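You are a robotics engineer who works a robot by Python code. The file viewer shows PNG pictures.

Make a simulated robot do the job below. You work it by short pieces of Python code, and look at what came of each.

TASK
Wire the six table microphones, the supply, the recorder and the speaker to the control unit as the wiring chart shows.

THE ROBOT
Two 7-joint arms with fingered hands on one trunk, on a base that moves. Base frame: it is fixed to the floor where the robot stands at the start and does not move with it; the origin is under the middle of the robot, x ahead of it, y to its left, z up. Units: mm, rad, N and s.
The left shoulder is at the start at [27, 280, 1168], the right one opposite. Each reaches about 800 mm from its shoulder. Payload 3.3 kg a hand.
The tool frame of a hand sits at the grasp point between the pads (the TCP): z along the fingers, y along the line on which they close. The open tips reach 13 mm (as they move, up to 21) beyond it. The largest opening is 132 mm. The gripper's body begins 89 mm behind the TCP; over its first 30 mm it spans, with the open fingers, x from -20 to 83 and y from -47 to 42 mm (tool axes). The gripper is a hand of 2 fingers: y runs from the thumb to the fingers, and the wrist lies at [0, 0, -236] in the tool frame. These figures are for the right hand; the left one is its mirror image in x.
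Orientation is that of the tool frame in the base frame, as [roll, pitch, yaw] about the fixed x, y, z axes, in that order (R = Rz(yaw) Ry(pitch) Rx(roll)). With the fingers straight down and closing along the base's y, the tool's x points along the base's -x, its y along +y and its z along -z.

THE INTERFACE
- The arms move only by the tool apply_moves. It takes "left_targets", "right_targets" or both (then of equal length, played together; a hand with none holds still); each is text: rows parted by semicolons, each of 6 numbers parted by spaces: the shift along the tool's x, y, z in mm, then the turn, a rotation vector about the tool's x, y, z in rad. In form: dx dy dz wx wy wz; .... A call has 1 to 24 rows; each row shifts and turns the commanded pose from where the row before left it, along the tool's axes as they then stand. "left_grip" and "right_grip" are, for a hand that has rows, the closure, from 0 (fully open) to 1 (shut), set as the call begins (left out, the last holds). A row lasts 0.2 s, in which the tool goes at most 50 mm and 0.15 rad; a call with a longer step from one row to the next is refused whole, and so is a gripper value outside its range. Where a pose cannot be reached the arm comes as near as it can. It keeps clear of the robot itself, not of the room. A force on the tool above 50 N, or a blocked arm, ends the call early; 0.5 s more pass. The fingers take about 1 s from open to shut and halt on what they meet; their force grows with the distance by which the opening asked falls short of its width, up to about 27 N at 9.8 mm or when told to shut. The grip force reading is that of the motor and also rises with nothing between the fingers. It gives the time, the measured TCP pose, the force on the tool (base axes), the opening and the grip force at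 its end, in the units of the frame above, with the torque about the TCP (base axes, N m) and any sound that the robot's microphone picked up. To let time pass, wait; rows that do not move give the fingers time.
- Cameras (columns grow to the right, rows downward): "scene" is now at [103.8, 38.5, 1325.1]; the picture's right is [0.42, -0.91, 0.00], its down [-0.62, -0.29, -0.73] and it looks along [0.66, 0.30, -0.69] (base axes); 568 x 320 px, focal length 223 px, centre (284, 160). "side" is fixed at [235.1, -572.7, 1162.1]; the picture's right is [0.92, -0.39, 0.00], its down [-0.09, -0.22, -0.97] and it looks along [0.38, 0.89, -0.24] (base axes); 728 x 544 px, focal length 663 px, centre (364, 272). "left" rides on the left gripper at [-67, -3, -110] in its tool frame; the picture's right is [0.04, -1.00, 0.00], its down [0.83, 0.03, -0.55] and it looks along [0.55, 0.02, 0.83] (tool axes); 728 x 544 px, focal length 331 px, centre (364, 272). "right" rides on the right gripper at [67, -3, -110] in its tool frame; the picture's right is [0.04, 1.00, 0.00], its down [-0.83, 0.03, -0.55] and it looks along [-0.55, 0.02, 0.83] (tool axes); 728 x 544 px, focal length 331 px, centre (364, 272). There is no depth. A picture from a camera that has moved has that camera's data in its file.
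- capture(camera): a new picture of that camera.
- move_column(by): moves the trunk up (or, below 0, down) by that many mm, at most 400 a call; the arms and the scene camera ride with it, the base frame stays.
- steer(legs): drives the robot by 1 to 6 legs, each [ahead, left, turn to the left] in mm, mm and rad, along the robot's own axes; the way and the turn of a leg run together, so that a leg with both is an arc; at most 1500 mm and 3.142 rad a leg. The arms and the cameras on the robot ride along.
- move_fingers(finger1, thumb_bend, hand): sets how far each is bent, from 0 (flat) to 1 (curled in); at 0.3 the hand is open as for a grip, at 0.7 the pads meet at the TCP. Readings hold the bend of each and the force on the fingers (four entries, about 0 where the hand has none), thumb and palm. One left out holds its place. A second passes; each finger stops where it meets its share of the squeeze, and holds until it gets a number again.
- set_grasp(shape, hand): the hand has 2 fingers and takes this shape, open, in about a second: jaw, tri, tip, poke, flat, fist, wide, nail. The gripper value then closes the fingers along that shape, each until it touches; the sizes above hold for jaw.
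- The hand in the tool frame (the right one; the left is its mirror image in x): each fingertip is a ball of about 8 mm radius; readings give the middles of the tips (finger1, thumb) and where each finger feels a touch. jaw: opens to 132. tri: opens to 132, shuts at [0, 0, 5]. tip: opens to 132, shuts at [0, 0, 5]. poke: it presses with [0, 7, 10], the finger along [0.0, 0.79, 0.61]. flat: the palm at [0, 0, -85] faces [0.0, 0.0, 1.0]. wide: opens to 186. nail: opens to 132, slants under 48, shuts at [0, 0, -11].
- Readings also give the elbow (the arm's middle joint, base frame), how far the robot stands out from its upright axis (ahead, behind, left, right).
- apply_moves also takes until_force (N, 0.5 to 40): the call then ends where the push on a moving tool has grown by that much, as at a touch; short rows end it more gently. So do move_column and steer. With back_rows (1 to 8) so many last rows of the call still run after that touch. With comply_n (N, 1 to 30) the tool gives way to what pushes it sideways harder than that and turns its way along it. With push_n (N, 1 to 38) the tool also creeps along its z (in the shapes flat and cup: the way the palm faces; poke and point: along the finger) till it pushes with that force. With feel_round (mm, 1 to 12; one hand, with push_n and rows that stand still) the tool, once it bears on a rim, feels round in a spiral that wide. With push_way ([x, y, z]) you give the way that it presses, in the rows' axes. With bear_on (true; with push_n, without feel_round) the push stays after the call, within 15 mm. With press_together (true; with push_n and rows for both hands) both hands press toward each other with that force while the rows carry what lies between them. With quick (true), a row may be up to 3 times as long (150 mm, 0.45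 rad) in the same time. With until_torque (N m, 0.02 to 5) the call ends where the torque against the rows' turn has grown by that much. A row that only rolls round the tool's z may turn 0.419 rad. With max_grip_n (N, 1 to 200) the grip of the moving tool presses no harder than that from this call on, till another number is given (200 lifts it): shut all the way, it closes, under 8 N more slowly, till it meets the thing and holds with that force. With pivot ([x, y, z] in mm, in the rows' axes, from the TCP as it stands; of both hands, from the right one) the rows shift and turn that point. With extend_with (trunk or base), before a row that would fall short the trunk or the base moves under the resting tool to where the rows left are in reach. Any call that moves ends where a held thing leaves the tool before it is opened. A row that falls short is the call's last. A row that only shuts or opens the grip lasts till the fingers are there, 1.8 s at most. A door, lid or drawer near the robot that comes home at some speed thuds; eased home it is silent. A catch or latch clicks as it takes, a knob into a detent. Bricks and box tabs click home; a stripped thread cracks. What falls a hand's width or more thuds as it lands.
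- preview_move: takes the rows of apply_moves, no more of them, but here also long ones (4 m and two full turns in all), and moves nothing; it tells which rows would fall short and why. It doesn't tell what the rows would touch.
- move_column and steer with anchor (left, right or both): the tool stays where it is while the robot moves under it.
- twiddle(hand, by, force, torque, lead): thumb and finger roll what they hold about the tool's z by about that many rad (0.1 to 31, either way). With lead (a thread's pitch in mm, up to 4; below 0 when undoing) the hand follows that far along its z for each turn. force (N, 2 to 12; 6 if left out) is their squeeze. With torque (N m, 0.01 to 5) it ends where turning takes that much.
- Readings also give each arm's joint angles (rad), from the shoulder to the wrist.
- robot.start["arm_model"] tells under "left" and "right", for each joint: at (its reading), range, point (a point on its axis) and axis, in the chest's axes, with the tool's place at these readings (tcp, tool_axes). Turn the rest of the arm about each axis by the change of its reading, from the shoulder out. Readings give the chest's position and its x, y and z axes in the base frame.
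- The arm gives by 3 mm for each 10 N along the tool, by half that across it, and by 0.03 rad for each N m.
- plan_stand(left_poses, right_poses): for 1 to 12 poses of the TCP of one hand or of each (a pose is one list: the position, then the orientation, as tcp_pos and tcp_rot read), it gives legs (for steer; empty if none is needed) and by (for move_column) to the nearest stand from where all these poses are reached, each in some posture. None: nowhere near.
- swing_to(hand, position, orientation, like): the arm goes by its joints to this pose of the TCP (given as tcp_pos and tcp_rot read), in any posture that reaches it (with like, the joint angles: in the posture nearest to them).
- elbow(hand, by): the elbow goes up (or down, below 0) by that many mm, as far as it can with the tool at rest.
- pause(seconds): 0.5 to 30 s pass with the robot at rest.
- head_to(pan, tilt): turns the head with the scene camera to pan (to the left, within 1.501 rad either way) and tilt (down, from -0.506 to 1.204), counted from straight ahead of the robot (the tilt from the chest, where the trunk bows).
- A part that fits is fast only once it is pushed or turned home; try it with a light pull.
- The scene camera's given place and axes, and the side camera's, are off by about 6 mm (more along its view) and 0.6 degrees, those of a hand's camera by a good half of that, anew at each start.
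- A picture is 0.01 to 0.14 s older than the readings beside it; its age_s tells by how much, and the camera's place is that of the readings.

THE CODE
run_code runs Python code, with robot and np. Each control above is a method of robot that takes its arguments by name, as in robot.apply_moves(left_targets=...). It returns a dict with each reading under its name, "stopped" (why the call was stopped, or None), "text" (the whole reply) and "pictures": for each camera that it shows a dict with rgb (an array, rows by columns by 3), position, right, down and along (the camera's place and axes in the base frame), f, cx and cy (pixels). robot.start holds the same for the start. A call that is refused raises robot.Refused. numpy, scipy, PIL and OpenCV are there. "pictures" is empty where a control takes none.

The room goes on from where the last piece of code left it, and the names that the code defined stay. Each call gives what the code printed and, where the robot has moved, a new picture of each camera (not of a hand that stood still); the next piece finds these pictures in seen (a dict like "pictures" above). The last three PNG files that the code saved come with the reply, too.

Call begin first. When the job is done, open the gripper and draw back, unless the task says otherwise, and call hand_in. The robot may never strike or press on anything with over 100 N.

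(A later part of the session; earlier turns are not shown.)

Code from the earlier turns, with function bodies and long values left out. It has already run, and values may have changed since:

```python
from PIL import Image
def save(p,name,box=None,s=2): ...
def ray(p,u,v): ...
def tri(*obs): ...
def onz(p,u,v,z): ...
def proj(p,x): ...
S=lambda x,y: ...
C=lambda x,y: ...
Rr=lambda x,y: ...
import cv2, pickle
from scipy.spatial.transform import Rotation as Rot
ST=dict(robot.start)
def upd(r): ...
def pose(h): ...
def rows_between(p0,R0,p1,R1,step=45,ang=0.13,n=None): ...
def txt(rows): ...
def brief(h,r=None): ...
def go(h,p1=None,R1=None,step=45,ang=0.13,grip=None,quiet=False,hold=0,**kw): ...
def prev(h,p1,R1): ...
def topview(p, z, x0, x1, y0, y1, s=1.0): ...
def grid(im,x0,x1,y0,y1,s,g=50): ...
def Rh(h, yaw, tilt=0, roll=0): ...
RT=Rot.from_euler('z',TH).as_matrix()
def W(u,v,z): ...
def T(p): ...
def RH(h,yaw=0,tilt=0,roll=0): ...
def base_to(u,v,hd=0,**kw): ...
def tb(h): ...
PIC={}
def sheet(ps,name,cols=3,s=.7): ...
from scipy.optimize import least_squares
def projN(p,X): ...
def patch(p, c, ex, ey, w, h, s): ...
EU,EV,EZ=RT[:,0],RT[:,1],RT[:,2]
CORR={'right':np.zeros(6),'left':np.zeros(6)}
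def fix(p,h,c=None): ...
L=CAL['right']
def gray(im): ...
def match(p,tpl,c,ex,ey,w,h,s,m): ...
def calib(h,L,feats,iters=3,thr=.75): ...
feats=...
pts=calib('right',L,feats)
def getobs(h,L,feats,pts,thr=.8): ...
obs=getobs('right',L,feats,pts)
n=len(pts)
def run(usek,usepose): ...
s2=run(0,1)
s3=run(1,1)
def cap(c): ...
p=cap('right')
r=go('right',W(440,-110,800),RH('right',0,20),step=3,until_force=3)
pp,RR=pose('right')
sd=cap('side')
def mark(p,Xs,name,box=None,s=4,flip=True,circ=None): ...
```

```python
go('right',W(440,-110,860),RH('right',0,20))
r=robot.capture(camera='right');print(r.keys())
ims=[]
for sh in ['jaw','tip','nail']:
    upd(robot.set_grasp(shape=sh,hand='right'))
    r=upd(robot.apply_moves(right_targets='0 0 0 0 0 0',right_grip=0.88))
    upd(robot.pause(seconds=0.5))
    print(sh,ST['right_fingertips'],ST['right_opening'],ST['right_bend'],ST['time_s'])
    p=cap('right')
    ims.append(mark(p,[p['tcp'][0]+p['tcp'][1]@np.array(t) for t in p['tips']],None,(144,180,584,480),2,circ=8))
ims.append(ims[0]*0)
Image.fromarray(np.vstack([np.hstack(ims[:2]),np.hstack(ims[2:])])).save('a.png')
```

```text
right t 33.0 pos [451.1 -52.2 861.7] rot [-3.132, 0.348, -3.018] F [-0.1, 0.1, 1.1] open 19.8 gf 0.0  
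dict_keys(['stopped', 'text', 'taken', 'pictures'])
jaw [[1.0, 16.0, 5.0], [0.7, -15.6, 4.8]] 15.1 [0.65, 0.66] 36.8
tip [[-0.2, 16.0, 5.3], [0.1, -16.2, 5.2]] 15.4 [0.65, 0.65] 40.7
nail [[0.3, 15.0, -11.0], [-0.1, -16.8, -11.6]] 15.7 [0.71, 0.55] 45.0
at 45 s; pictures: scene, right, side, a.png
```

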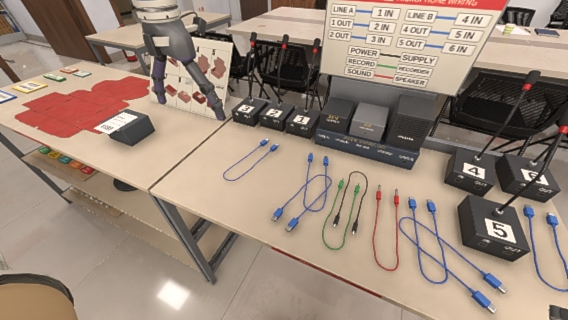

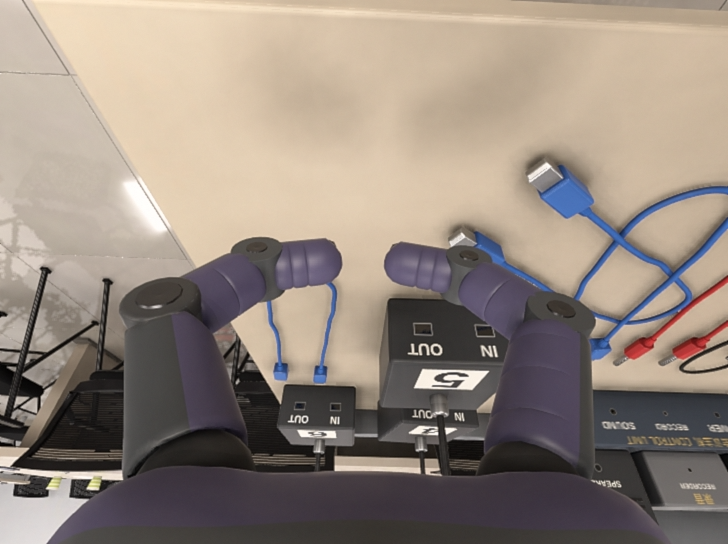

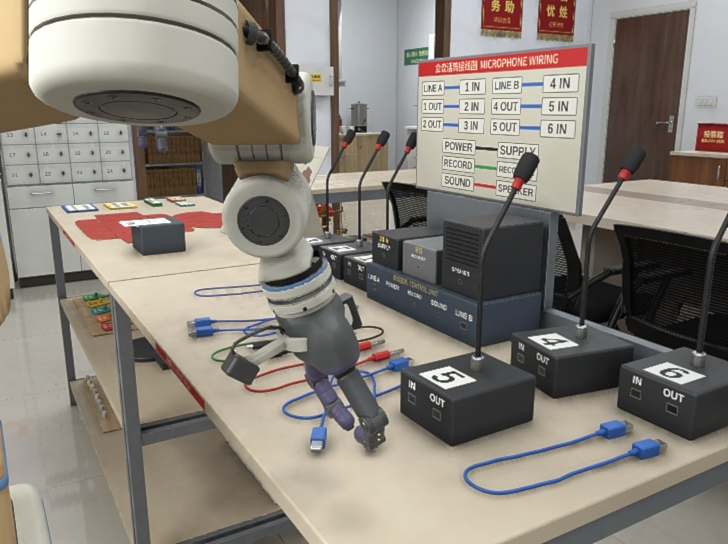

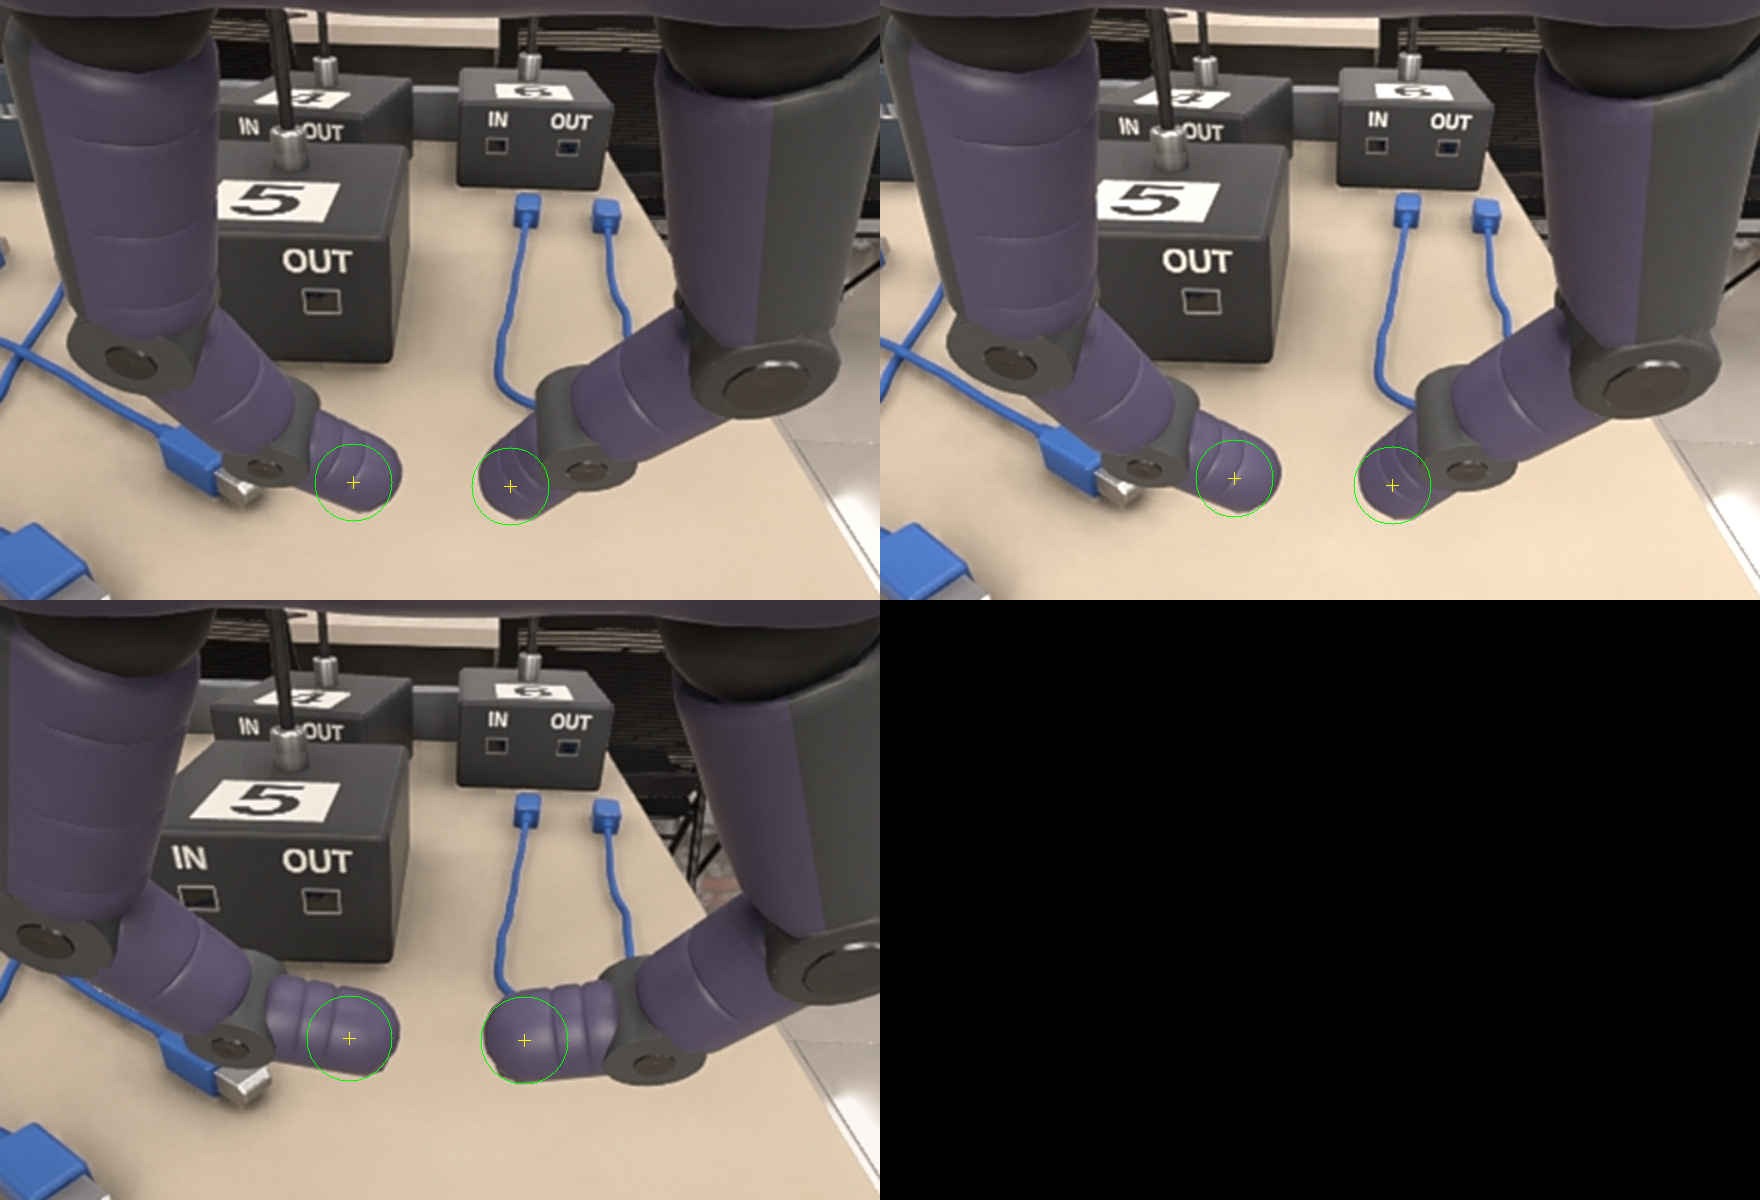

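```python
upd(robot.set_grasp(shape='jaw',hand='right'))
pj=cap('right')
# nominal camera in tool frame
def cam_in_tool(p):
    t,R=p['tcp'];raw=p['raw']
    return R.T@(raw['position']-t), R.T@np.stack([raw['right'],raw['down'],raw['along']],1)
print(cam_in_tool(pj))
tipobs=np.array([584-440.5/2,480-477/2])
def run2():
    def res(x):
        out=[]
        Lx=[fix(p,'right',x[:6]+x[6+3*n+6*i:12+3*n+6*i]) for i,p in enumerate(L)]
        for i,j,uv in obs: out.append((proj(Lx[i],x[6+3*j:9+3*j])-uv)/.3)
        q=fix(pj,'right',x[:6])
        out+=[x[:3]/4,x[3:6]/.007,(x[6+3*n:].reshape(-1,6)/np.array([.4,.4,.4,.002,.002,.002])).ravel(),(proj(q,pj['tcp'][0]+pj['tcp'][1]@np.array([0,-.3,5]))-tipobs)/np.array([.7,1.5])]
        return np.concatenate(out)
    s=least_squares(res,np.r_[CORR['right'],np.concatenate(pts),np.zeros(6*len(L))],x_scale='jac',loss='soft_l1',f_scale=2)
    print((s.fun[:2*len(obs)]*.3).std().round(2),s.x[:3].round(2),np.degrees(s.x[3:6]).round(2),s.fun[-2:])
    print([T(q).round(1).tolist() for q in s.x[6:6+3*n].reshape(-1,3)])
    return s
s4=run2();CORR['right']=s4.x[:6].copy()
Lx=[fix(p,'right',s4.x[:6]+s4.x[6+3*n+6*i:12+3*n+6*i]) for i,p in enumerate(L)]
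def boxpts(x0,x1,w,h): return np.array([[x,y,z] for x in(x0,x1) for y in(-w/2,w/2) for z in(-h/2,h/2)])
def cylpts(x0,x1,r0,r1,k=16):
    a=np.linspace(0,2*np.pi,k,endpoint=False)
    return np.vstack([np.c_[np.full(k,x),r*np.cos(a),r*np.sin(a)] for x,r in((x0,r0),(x1,r1))])
def silh(p,parts,c,R,box,ss=4):
    m=np.zeros(((box[3]-box[1])*ss,(box[2]-box[0])*ss),np.uint8)
    for pp,val in parts:
        uv,_=projN(p,c+pp@R.T)
        hull=cv2.convexHull((((uv-box[:2])*ss-.5)*16).astype(np.int32))
        cv2.fillConvexPoly(m,hull,val,cv2.LINE_AA,4)
    return cv2.resize(m,(box[2]-box[0],box[3]-box[1]),interpolation=cv2.INTER_AREA).astype('f4')/255
def blue(p):
    a=np.asarray(p['rgb']).astype('f4');return np.clip(((a[...,2]-a[...,0])/(a[...,2]+a[...,0]+20)+.06)/.40,0,1)
def Rp(yaw,pitch=0,roll=0): return RT@Rot.from_euler('xyz',[roll,-pitch,yaw],degrees=True).as_matrix()
from scipy.optimize import minimize
views=[Lx[i] for i in (1,3,4,5,6,7,8,9)]
c0=onz(Lx[1],342,293,808);print(T(c0))
bx=[]
for p in views:
    q=proj(p,c0);r=int(20*p['f']/((c0-p['position'])@p['along']));bx.append((int(q[0]-r),int(q[1]-r),int(q[0]+r),int(q[1]+r)))
Bm=[blue(p)[b[1]:b[3],b[0]:b[2]] for p,b in zip(views,bx)]
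def resid(x):
    parts=[(boxpts(-x[4]/2,x[4]/2,x[5],x[6]),255),(cylpts(-x[4]/2-9,-x[4]/2,2,3),255),(cylpts(-x[4]/2-25,-x[4]/2,1.7,1.7),255)]
    return np.concatenate([(cv2.GaussianBlur(silh(p,parts,W(*x[:3]),Rp(x[3]),b)-m,(0,0),1)).ravel() for p,b,m in zip(views,bx,Bm)])
def gn(fun,x,h,it=12,lam=1e-3):
    x=np.array(x,float);h=np.array(h,float);r=fun(x)
    for k in range(it):
        J=np.stack([(fun(x+np.eye(len(x))[i]*h[i])-fun(x-np.eye(len(x))[i]*h[i]))/2 for i in range(len(x))],1)
        A=J.T@J;d=-np.linalg.solve(A+lam*np.diag(np.diag(A))+1e-6*np.eye(len(x)),J.T@r)
        for a in(1.5,1,.4,.1):
            r2=fun(x+a*d*h)
            if r2@r2<r@r: x=x+a*d*h;r=r2;break
        else: break
        if np.abs(a*d).max()<.05: break
    return x,float(np.sqrt((r**2).mean()))
x,e=gn(resid,[*T(c0),-120,24,15,13],[.4,.4,.4,1.5,.4,.4,.4]);print(x.round(2),e)
ims=[patch(p,W(x[0],x[1],x[2]+z),Rp(x[3])[:,0],-Rp(x[3])[:,1],70,30,10) for p,z in((Lx[1],x[6]/2),(Lx[1],4),(Lx[5],4),(Lx[8],4))]
ims+=[patch(p,W(*x[:3])+Rp(x[3])[:,1]*yy,Rp(x[3])[:,0],-EZ,70,30,10) for p,yy in((Lx[9],-x[5]/2),(Lx[9],-5.5))]
for im in ims:
    for k in range(0,700,50): cv2.line(im,(k,0),(k,12),(255,0,0),1)
    for k in range(0,300,50): cv2.line(im,(0,k),(12,k),(255,0,0),1)
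Image.fromarray(np.vstack([np.hstack(ims[i:i+2]) for i in(0,2,4)])).save('a.png')
```

```text
(array([  66.45355116,   -3.10893054, -108.01319405]), array([[ 4.02996083e-02, -8.33377154e-01, -5.51122249e-01],
       [ 9.99132558e-01,  3.36026746e-02,  2.22699666e-02],
       [ 5.04416319e-05, -5.51594370e-01,  8.34075359e-01]]))
0.33 [-0.7   5.38 -3.12] [-0.21  0.19  0.14] [ 1.58232885 -0.65789843]
[[587.4, -31.8, 858.5], [570.9, -11.8, 829.4], [571.4, -58.7, 829.3], [791.9, 166.5, 834.7], [807.4, -136.3, 835.1], [807.3, -185.3, 833.1], [494.7, 52.5, 802.2], [569.7, 65.3, 802.5]]
[502.92790204 -31.86260117 808.        ]
[ 504.12  -30.96  807.94 -123.47   23.48   14.71   11.35] 0.13814707100391388
at 46 s; pictures: scene, right, side, a.png
```

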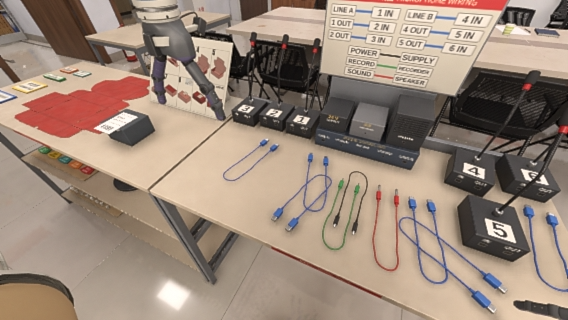

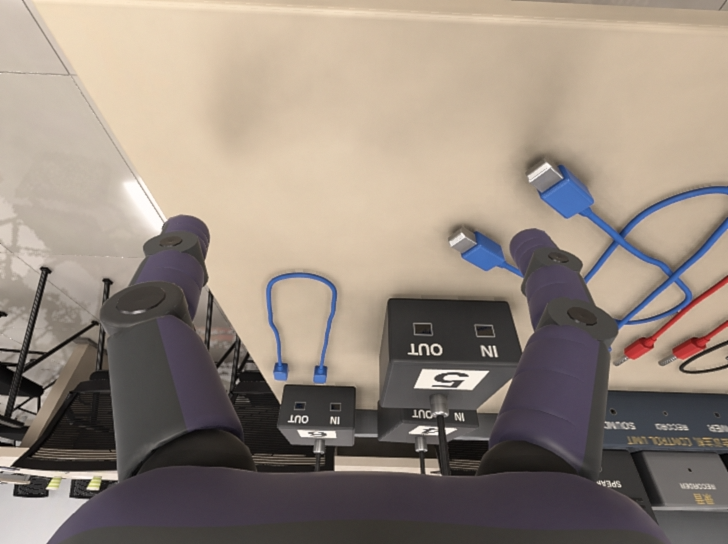

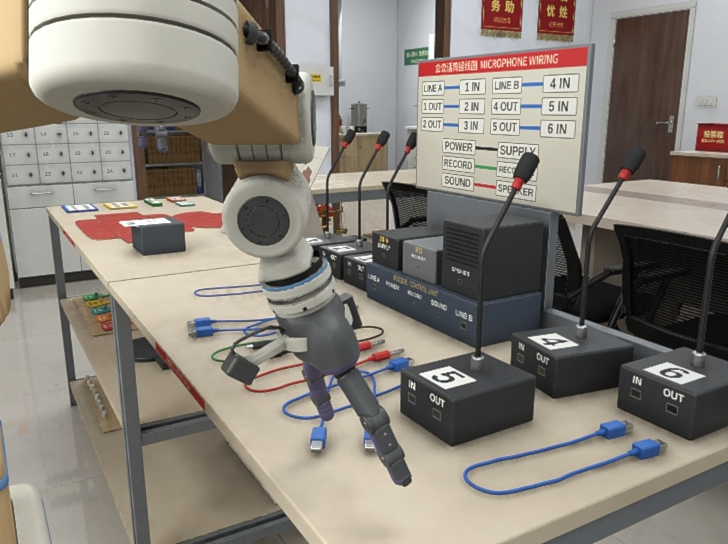

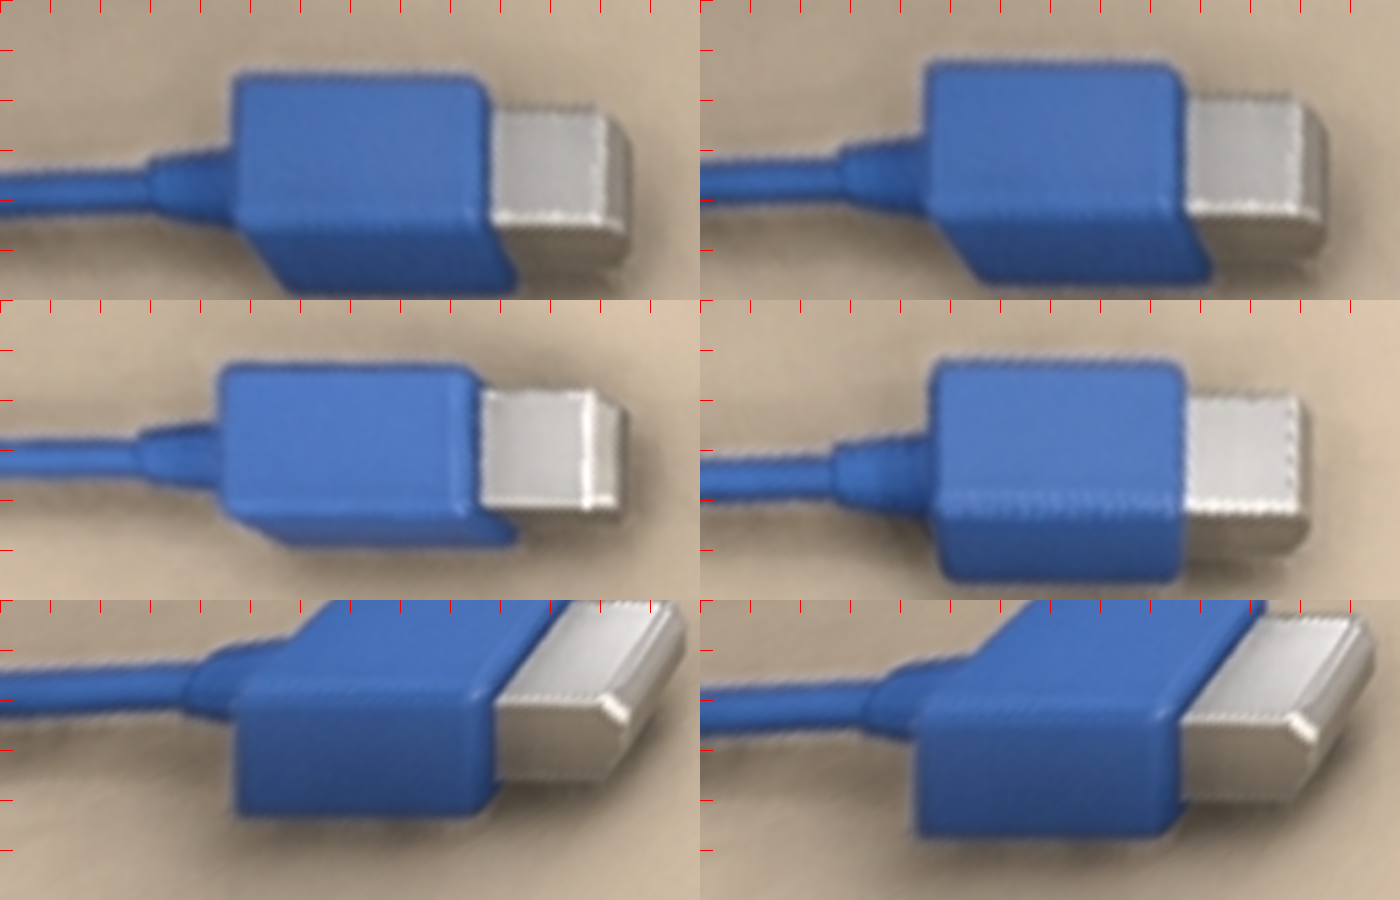

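```python
ms=[cam_in_tool(fix(p,'right')) for p in L[2:]]
print(np.array([m[0] for m in ms]).round(2))
MOUNT={'right':(np.median([m[0] for m in ms],0),Rot.from_matrix([m[1] for m in ms]).mean().as_matrix())}
Mx=np.diag([-1,1,1.])
MOUNT['left']=(Mx@MOUNT['right'][0],Mx@MOUNT['right'][1]@Mx)
print(MOUNT)
def tcp_of(p,h):
    raw=p['raw'];M=np.stack([raw['right'],raw['down'],raw['along']],1);U,_,Vt=np.linalg.svd(M);M=U@Vt
    R=M@MOUNT[h][1].T
    return raw['position']-R@MOUNT[h][0],R
pj['tcp']=tcp_of(pj,'right')
s4=run2();CORR['right']=s4.x[:6].copy()
def cap(c):
    r=robot.capture(camera=c); p=r['pictures'][c]
    if c in('left','right'):
        p=fix(p,c); p['tcp']=tcp_of(p,c); p['tips']=ST[c+'_fingertips']; p['hand']=c
    return p
def grip(h,g,**kw):
    r=upd(robot.apply_moves(**{h+'_targets':'0 0 0 0 0 0',h+'_grip':g},**kw));return r
def gval(w): return 1-w/132
go('right',W(440,-110,930),RH('right',0,25),grip=gval(34))
base_to(190,170)
tb('right');tb('left')
print(prev('right',W(690,-165,870),RH('right',0,25)))
print(prev('right',W(795,-135,831),RH('right',0,25)))
```

```text
[[  67.61   -1.7  -109.81]
 [  67.25   -3.76 -109.79]
 [  67.43   -3.25 -111.41]
 [  67.27   -3.48 -109.87]
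 [  66.96   -2.23 -108.06]
 [  65.68   -2.03 -109.18]
 [  67.77   -3.41 -110.87]
 [  67.64   -3.98 -107.94]]
{'right': (array([  67.35477205,   -3.33422468, -109.80000235]), array([[ 4.11035236e-02, -8.32835232e-01, -5.51992733e-01],
       [ 9.99154860e-01,  3.44043186e-02,  2.24924277e-02],
       [ 2.58447598e-04, -5.52450740e-01,  8.33545508e-01]])), 'left': (array([ -67.35477205,   -3.33422468, -109.80000235]), array([[ 4.11035236e-02,  8.32835232e-01,  5.51992733e-01],
       [-9.99154860e-01,  3.44043186e-02,  2.24924277e-02],
       [-2.58447598e-04, -5.52450740e-01,  8.33545508e-01]]))}
0.33 [-0.64  5.28 -3.14] [-0.21  0.19  0.15] [ 1.9003181  -0.78573413]
[[587.5, -31.8, 858.4], [570.9, -11.8, 829.3], [571.4, -58.7, 829.2], [792.0, 166.6, 834.6], [807.5, -136.4, 834.9], [807.4, -185.4, 833.0], [494.6, 52.6, 802.1], [569.7, 65.4, 802.4]]
right t 46.8 pos [452.  -55.7 930.7] rot [3.134, 0.438, -3.015] F [-0.4, 0.9, 1.4] open 88.9 gf 0.0  
base [193.5 179. ] 0.09 None
right T [ 577.7 -205.1  931.7] F [-0.3 -0.4 -1.3] J [2.149, 1.211, -1.99, 2.318, -1.302, -0.187, 1.075]
left T [ 580.5  546.6 1096.8] F [ 0.3 -0.   0.4] J [2.66, 0.553, -2.466, 1.536, -1.459, 0.838, -2.517]
every row is in reach
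right fingertips at the last pose, as now bent (base frame): [[705.0, -51.0, 864.0], [711.0, -100.0, 865.0]]
every row is in reach
right fingertips at the last pose, as now bent (base frame): [[805.0, -8.0, 825.0], [811.0, -57.0, 826.0]]
at 49 s; pictures: scene, right, left, side
```

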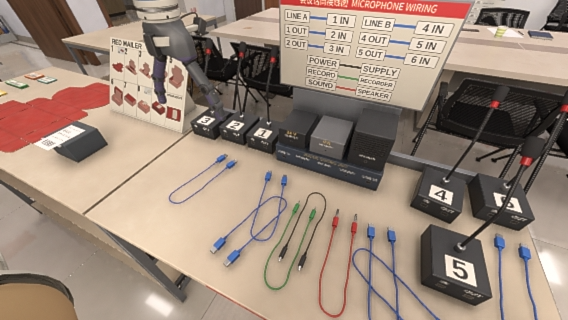

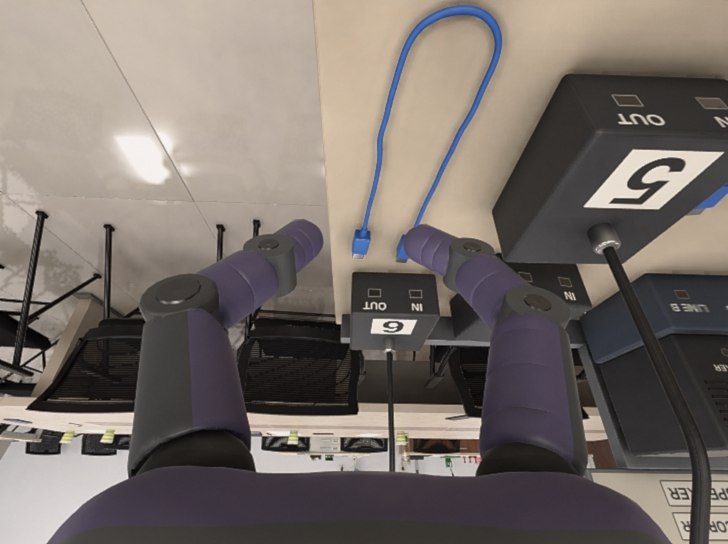

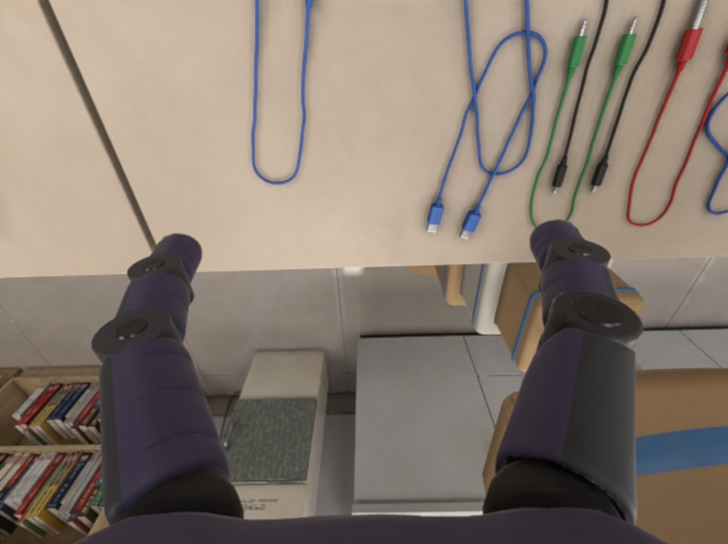

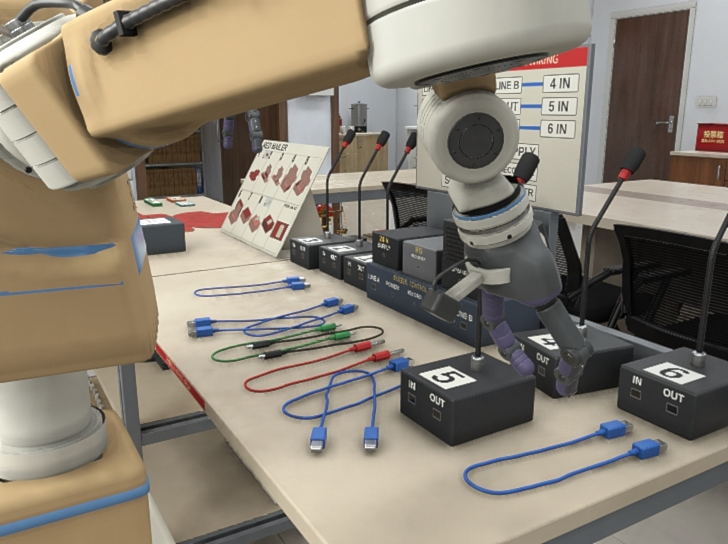

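```python
sc=cap('scene');sd0=PIC['side0']
def triT(*o):
    x,e=tri(*o);return T(x).round(1),e
print('mic5 red',triT((sd0,519,183),(sc,527,161)),'head',triT((sd0,527,165),(sc,533,148)))
print('mic4 red',triT((sd0,625,174),(sc,495,104)),'head',triT((sd0,634,159),(sc,500,93)))
print('mic5 stem',triT((sd0,477,359),(sc,460,248)))
go('right',W(690,-165,880),RH('right',0,25),hold=2)
A1=cap('right')
go('right',W(735,-158,850),RH('right',0,25),hold=2)
A2=cap('right')
ZT=801.5
def blue_parts(cable=True):
    return [(boxpts(-12.2,12.2,15,11.7),255),(cylpts(-21,-12,2,3),255)]+([(cylpts(-30,-12,1.7,1.7),255)] if cable else [])
def roi(p,c,r):
    q=proj(p,c);r=int(r*p['f']/((c-p['position'])@p['along']))
    return (max(0,int(q[0]-r)),max(0,int(q[1]-r)),min(728,int(q[0]+r)),min(544,int(q[1]+r)))
def blue(p):
    a=np.asarray(p['rgb']).astype('f4');s=a[...,2]+a[...,0]+20
    return np.clip(((a[...,2]-a[...,0])/s-.02)/.26,0,1)
def fit_plug(ps,u,v,yaw,z=None,parts=None,col=blue,freez=False,r=22):
    z=ZT+6 if z is None else z;parts=parts or blue_parts()
    x=np.array([u,v,yaw,z],float)
    for sg in(4,1):
        bx=[roi(p,W(x[0],x[1],x[3]),r+(6 if sg>1 else 0)) for p in ps];Bm=[col(p)[b[1]:b[3],b[0]:b[2]] for p,b in zip(ps,bx)]
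        def f(y):
            zz=y[3] if freez else z
            return np.concatenate([cv2.GaussianBlur(silh(p,parts,W(y[0],y[1],zz),Rp(y[2]),b)-m,(0,0),sg).ravel() for p,b,m in zip(ps,bx,Bm)])
        k=4 if freez else 3
        x[:k],e=gn(f,x[:k],[.4,.4,1.5,.4][:k])
    return x.round(2),round(e,3)
def wire(p,c,R,parts,s=5,r=30,extra=()):
    b=roi(p,c,r);im=mark(p,extra,None,b,s,flip=False).copy()
    for pp,_ in parts:
        uv,_=projN(p,c+pp@R.T)
        cv2.polylines(im,[cv2.convexHull((((uv-b[:2])*s-.5)*16).astype(np.int32))],True,(255,255,0),1,cv2.LINE_AA,4)
    return im[::-1,::-1]
NOSE=[(boxpts(12.5,23.5,11.7,8),0)]
def side_by(ims,name,h=600):
    Image.fromarray(np.hstack([cv2.resize(np.ascontiguousarray(i),(int(i.shape[1]*h/i.shape[0]),h),interpolation=cv2.INTER_CUBIC) for i in ims])).save(name)
print(fit_plug([A1],742,-155,-7),fit_plug([A2],742,-155,-7))
x,e=fit_plug([A1,A2],742,-155,-7,freez=True);print(x,e)
side_by([wire(p,W(x[0],x[1],x[3]),Rp(x[2]),blue_parts()+NOSE) for p in(A1,A2)],'a.png')
side_by([patch(p,W(807,-160,828),-EV,-EZ,110,70,8) for p in(A1,A2)],'b.png',500)
```

```text
mic5 red (array([ 691.8,  -36.5, 1077.5]), [2.1, 2.1]) head (array([ 702.7,  -35.9, 1096.5]), [2.8, 2.8])
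mic4 red (array([ 883.5,  -26.9, 1077.7]), [1.8, 1.8]) head (array([ 897.4,  -27.8, 1096.6]), [1.4, 1.4])
mic5 stem (array([641.1, -34.9, 874.3]), [3.2, 3.2])
right t 50.6 pos [702.8 -72.1 879.8] rot [-3.14, 0.438, -3.013] F [-0.1, -0.1, 0.1] open 31.9 gf 0.1  
right t 51.7 pos [749.9 -65.5 848.7] rot [-3.14, 0.438, -3.013] F [1.0, -0.9, -1.2] open 31.9 gf 0.1  
(array([ 751.1 , -154.05,   -6.26,  807.5 ]), 0.07) (array([ 748.78, -155.16,   -6.24,  807.5 ]), 0.077)
[ 748.22 -154.92   -6.29  808.59] 0.11
at 52 s; pictures: scene, right, side, a.png, b.png
```

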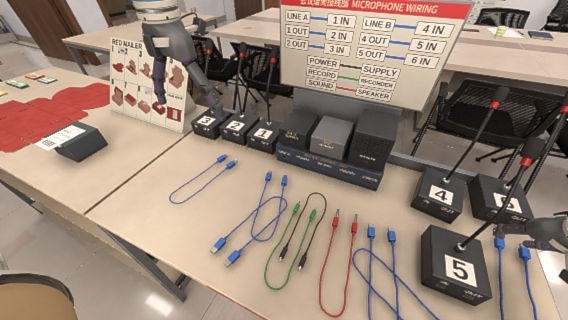

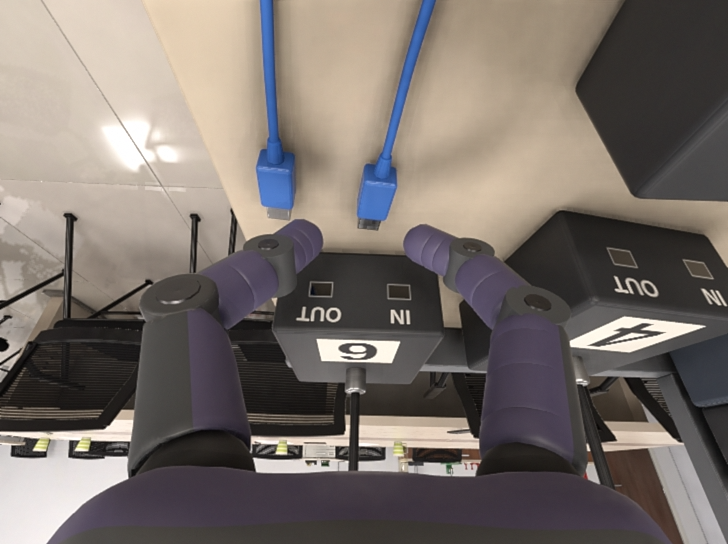

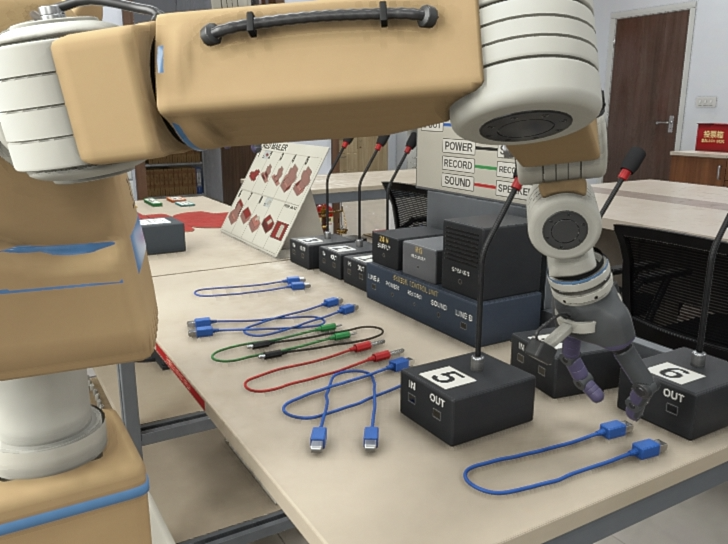

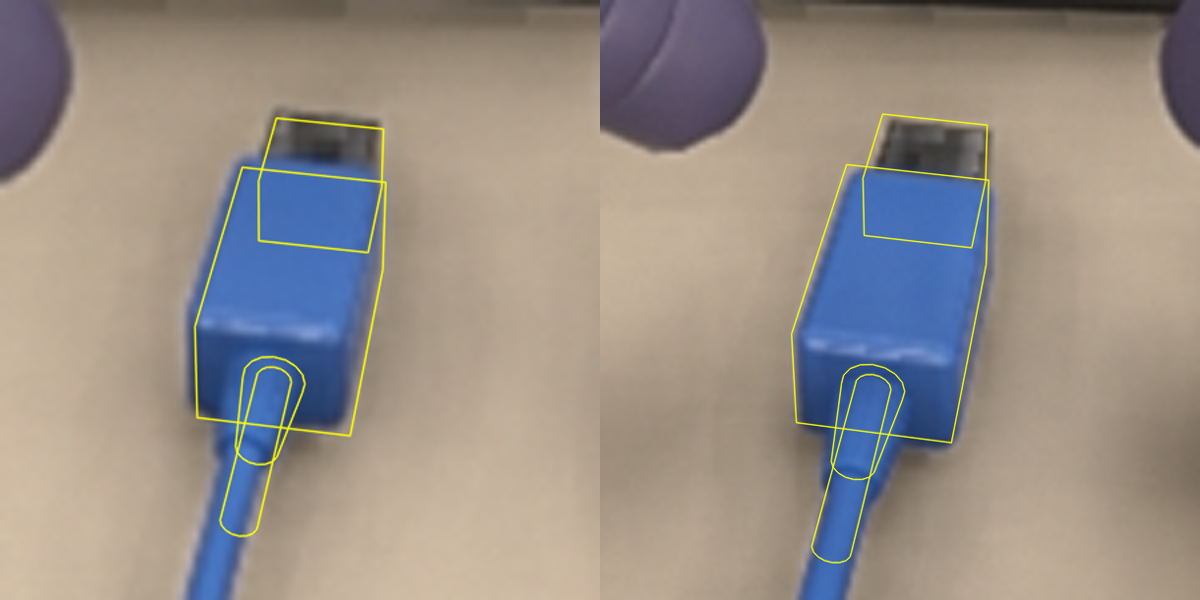

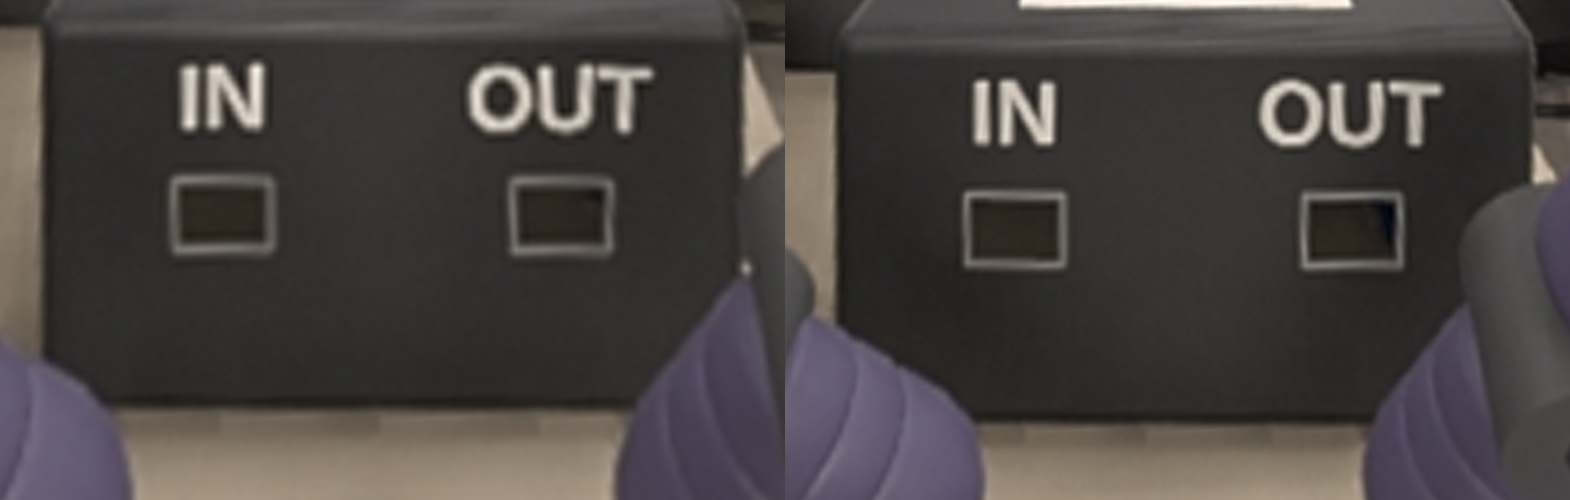

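```python
def tcp_for(c,R): return np.array(c)-R@np.array([0,0,5.])
def tipc(h):
    p,R=pose(h);return p+R@np.array([0,0,5.])
def lines(r,keys=('touch','sound','stopped','reach','finger forces','heard','click')):
    for l in r['text'].split('\n'):
        if any(k in l for k in keys) and not l.startswith('left_finger forces' if ACT=='right' else 'right_finger forces'): print('   |',l)
ACT='right'
pl=np.array([748.8,-155.0,-6.2])
Rg=RH('right',pl[2],20)
c=W(pl[0],pl[1],ZT+8)-2*Rp(pl[2])[:,0]+1.5*Rp(pl[2])[:,1]
grip('right',gval(26))
go('right',tcp_for(c+[0,0,20],Rg),Rg,hold=2)
p=cap('right');x,e=fit_plug([p],*pl);print(x,e,T(p['tcp'][0]).round(1))
c=W(x[0],x[1],ZT+8)-2*Rp(x[2])[:,0]+1.5*Rp(x[2])[:,1]
r=go('right',tcp_for(c-[0,0,2],Rg),Rg,step=3,until_force=2.5);lines(r)
print('tipc',T(tipc('right')).round(1))
p=cap('right')
mark(p,[tipc('right')],'a.png',(214,160,514,380),4);
```

```text
right t 54.1 pos [759.3 -57.1 835.5] rot [-3.14, 0.347, -3.125] F [-1.3, 0.2, 0.6] open 24.4 gf 0.1  
[ 749.53 -154.92   -6.92  807.5 ] 0.091 [ 746.7 -153.5  834.8]
right t 56.4 pos [759.9 -58.5 815.3] rot [-3.14, 0.348, -3.125] F [1.2, 0.6, 0.7] open 25.8 gf 0.0 STOP stopped in row 8 (right hand): the force on the tool changed by as much as was asked; the commanded pose now lies on the row's line, as far along as the tool got
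   | right_finger forces: [0.4, 0.1, 0.0, 0.1, 0.4, 0.0]
   | right_touch: [[6.0, 19.4, 14.1], [4.3, -23.6, 13.0]]
   | stopped in row 8 (right hand): the force on the tool changed by as much as was asked; the commanded pose now lies on the row's line, as far along as the tool got
tipc [ 748.  -154.8  810.6]
at 56 s; pictures: scene, right, side, a.png
```

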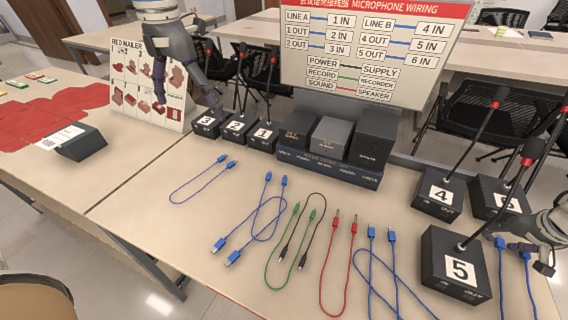

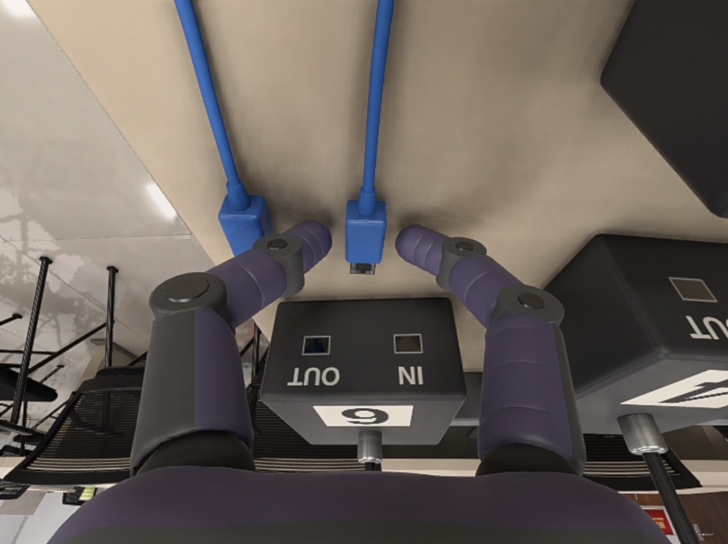

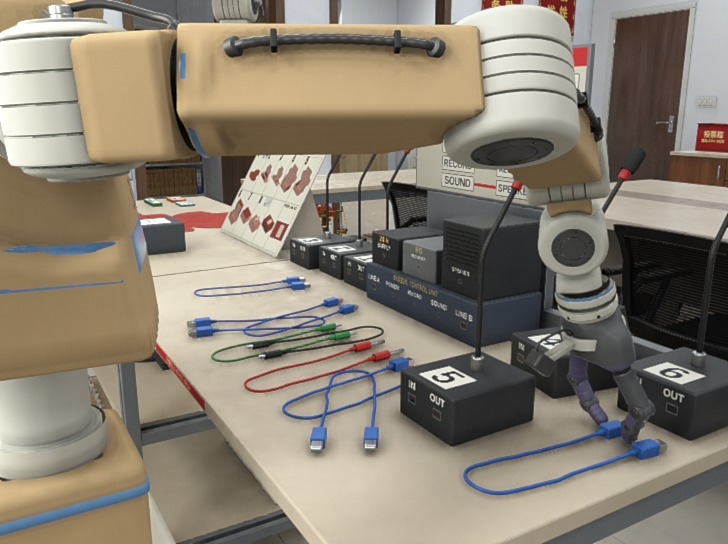

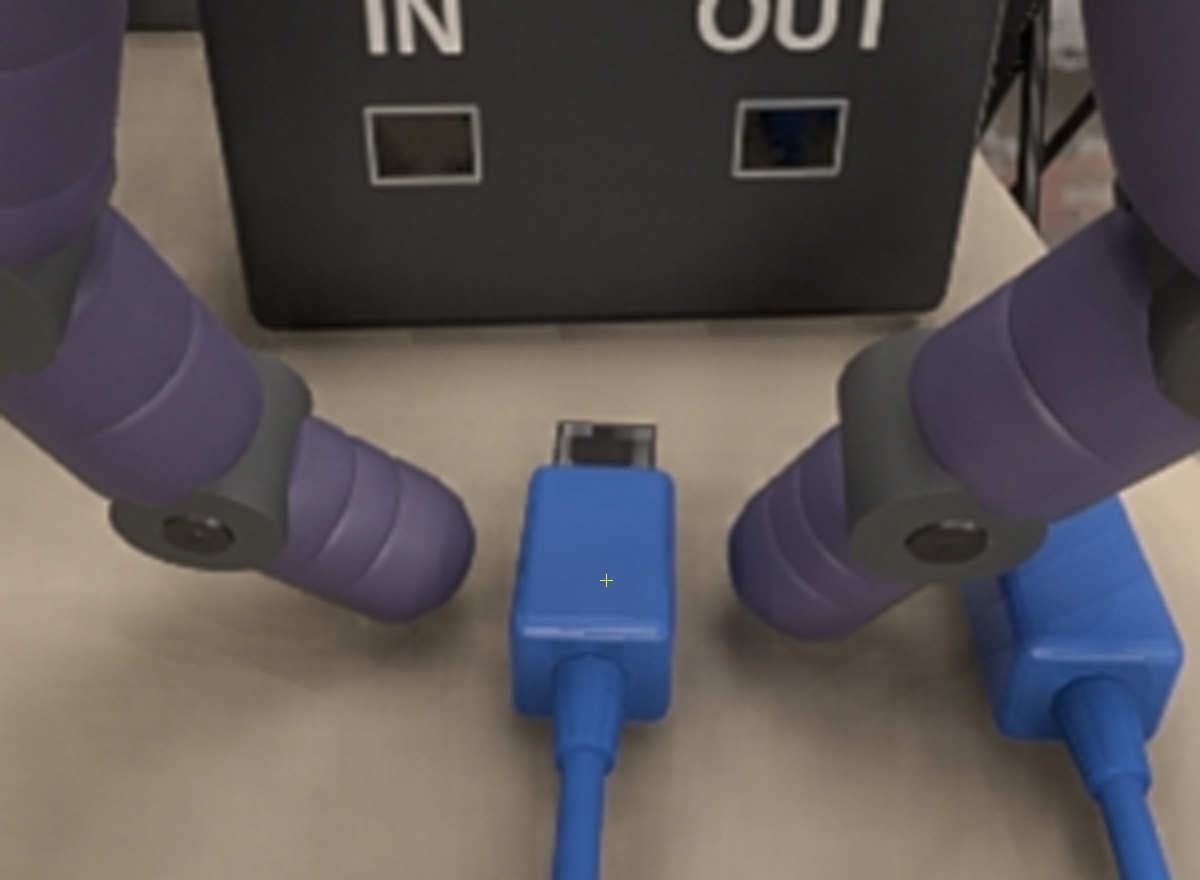

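```python
A3=p
r=grip('right',1.0);brief('right');lines(r)
upd(robot.pause(seconds=.5));brief('right')
A4=cap('right')
p0,R0=pose('right')
r=go('right',p0+[0,0,20],R0,step=8,hold=2);lines(r);print(ST['right_fingertips'])
A5=cap('right')
side_by([mark(p,[],None,(264,160,464,380),4) for p in(A4,A5)],'a.png',880)
```

```text
right t 57.1 pos [759.9 -58.8 815.7] rot [-3.14, 0.348, -3.117] F [-0.2, -0.2, 2.7] open 10.6 gf 9.5  
   | right_finger forces: [2.5, 0.0, 0.0, 0.0, 3.2, 0.0]
   | right_touch: [[2.3, 11.1, 10.5], [2.9, -12.4, 10.1]]
right t 57.6 pos [761.7 -58.7 815.3] rot [-3.14, 0.346, -3.117] F [0.9, -0.7, 0.6] open 13.1 gf 11.7  
right t 59.4 pos [761.5 -58.2 836. ] rot [-3.14, 0.346, -3.117] F [-0.9, 0.4, 0.2] open 13.1 gf 12.4  
   | right_finger forces: [10.8, 0.1, 0.0, 0.0, 10.8, 0.1]
   | right_touch: [[-0.2, 8.1, 4.2], [0.1, -7.5, 4.7]]
[[-0.5, 13.7, 4.8], [0.1, -12.8, 4.1]]
at 60 s; pictures: scene, right, side, a.png
```

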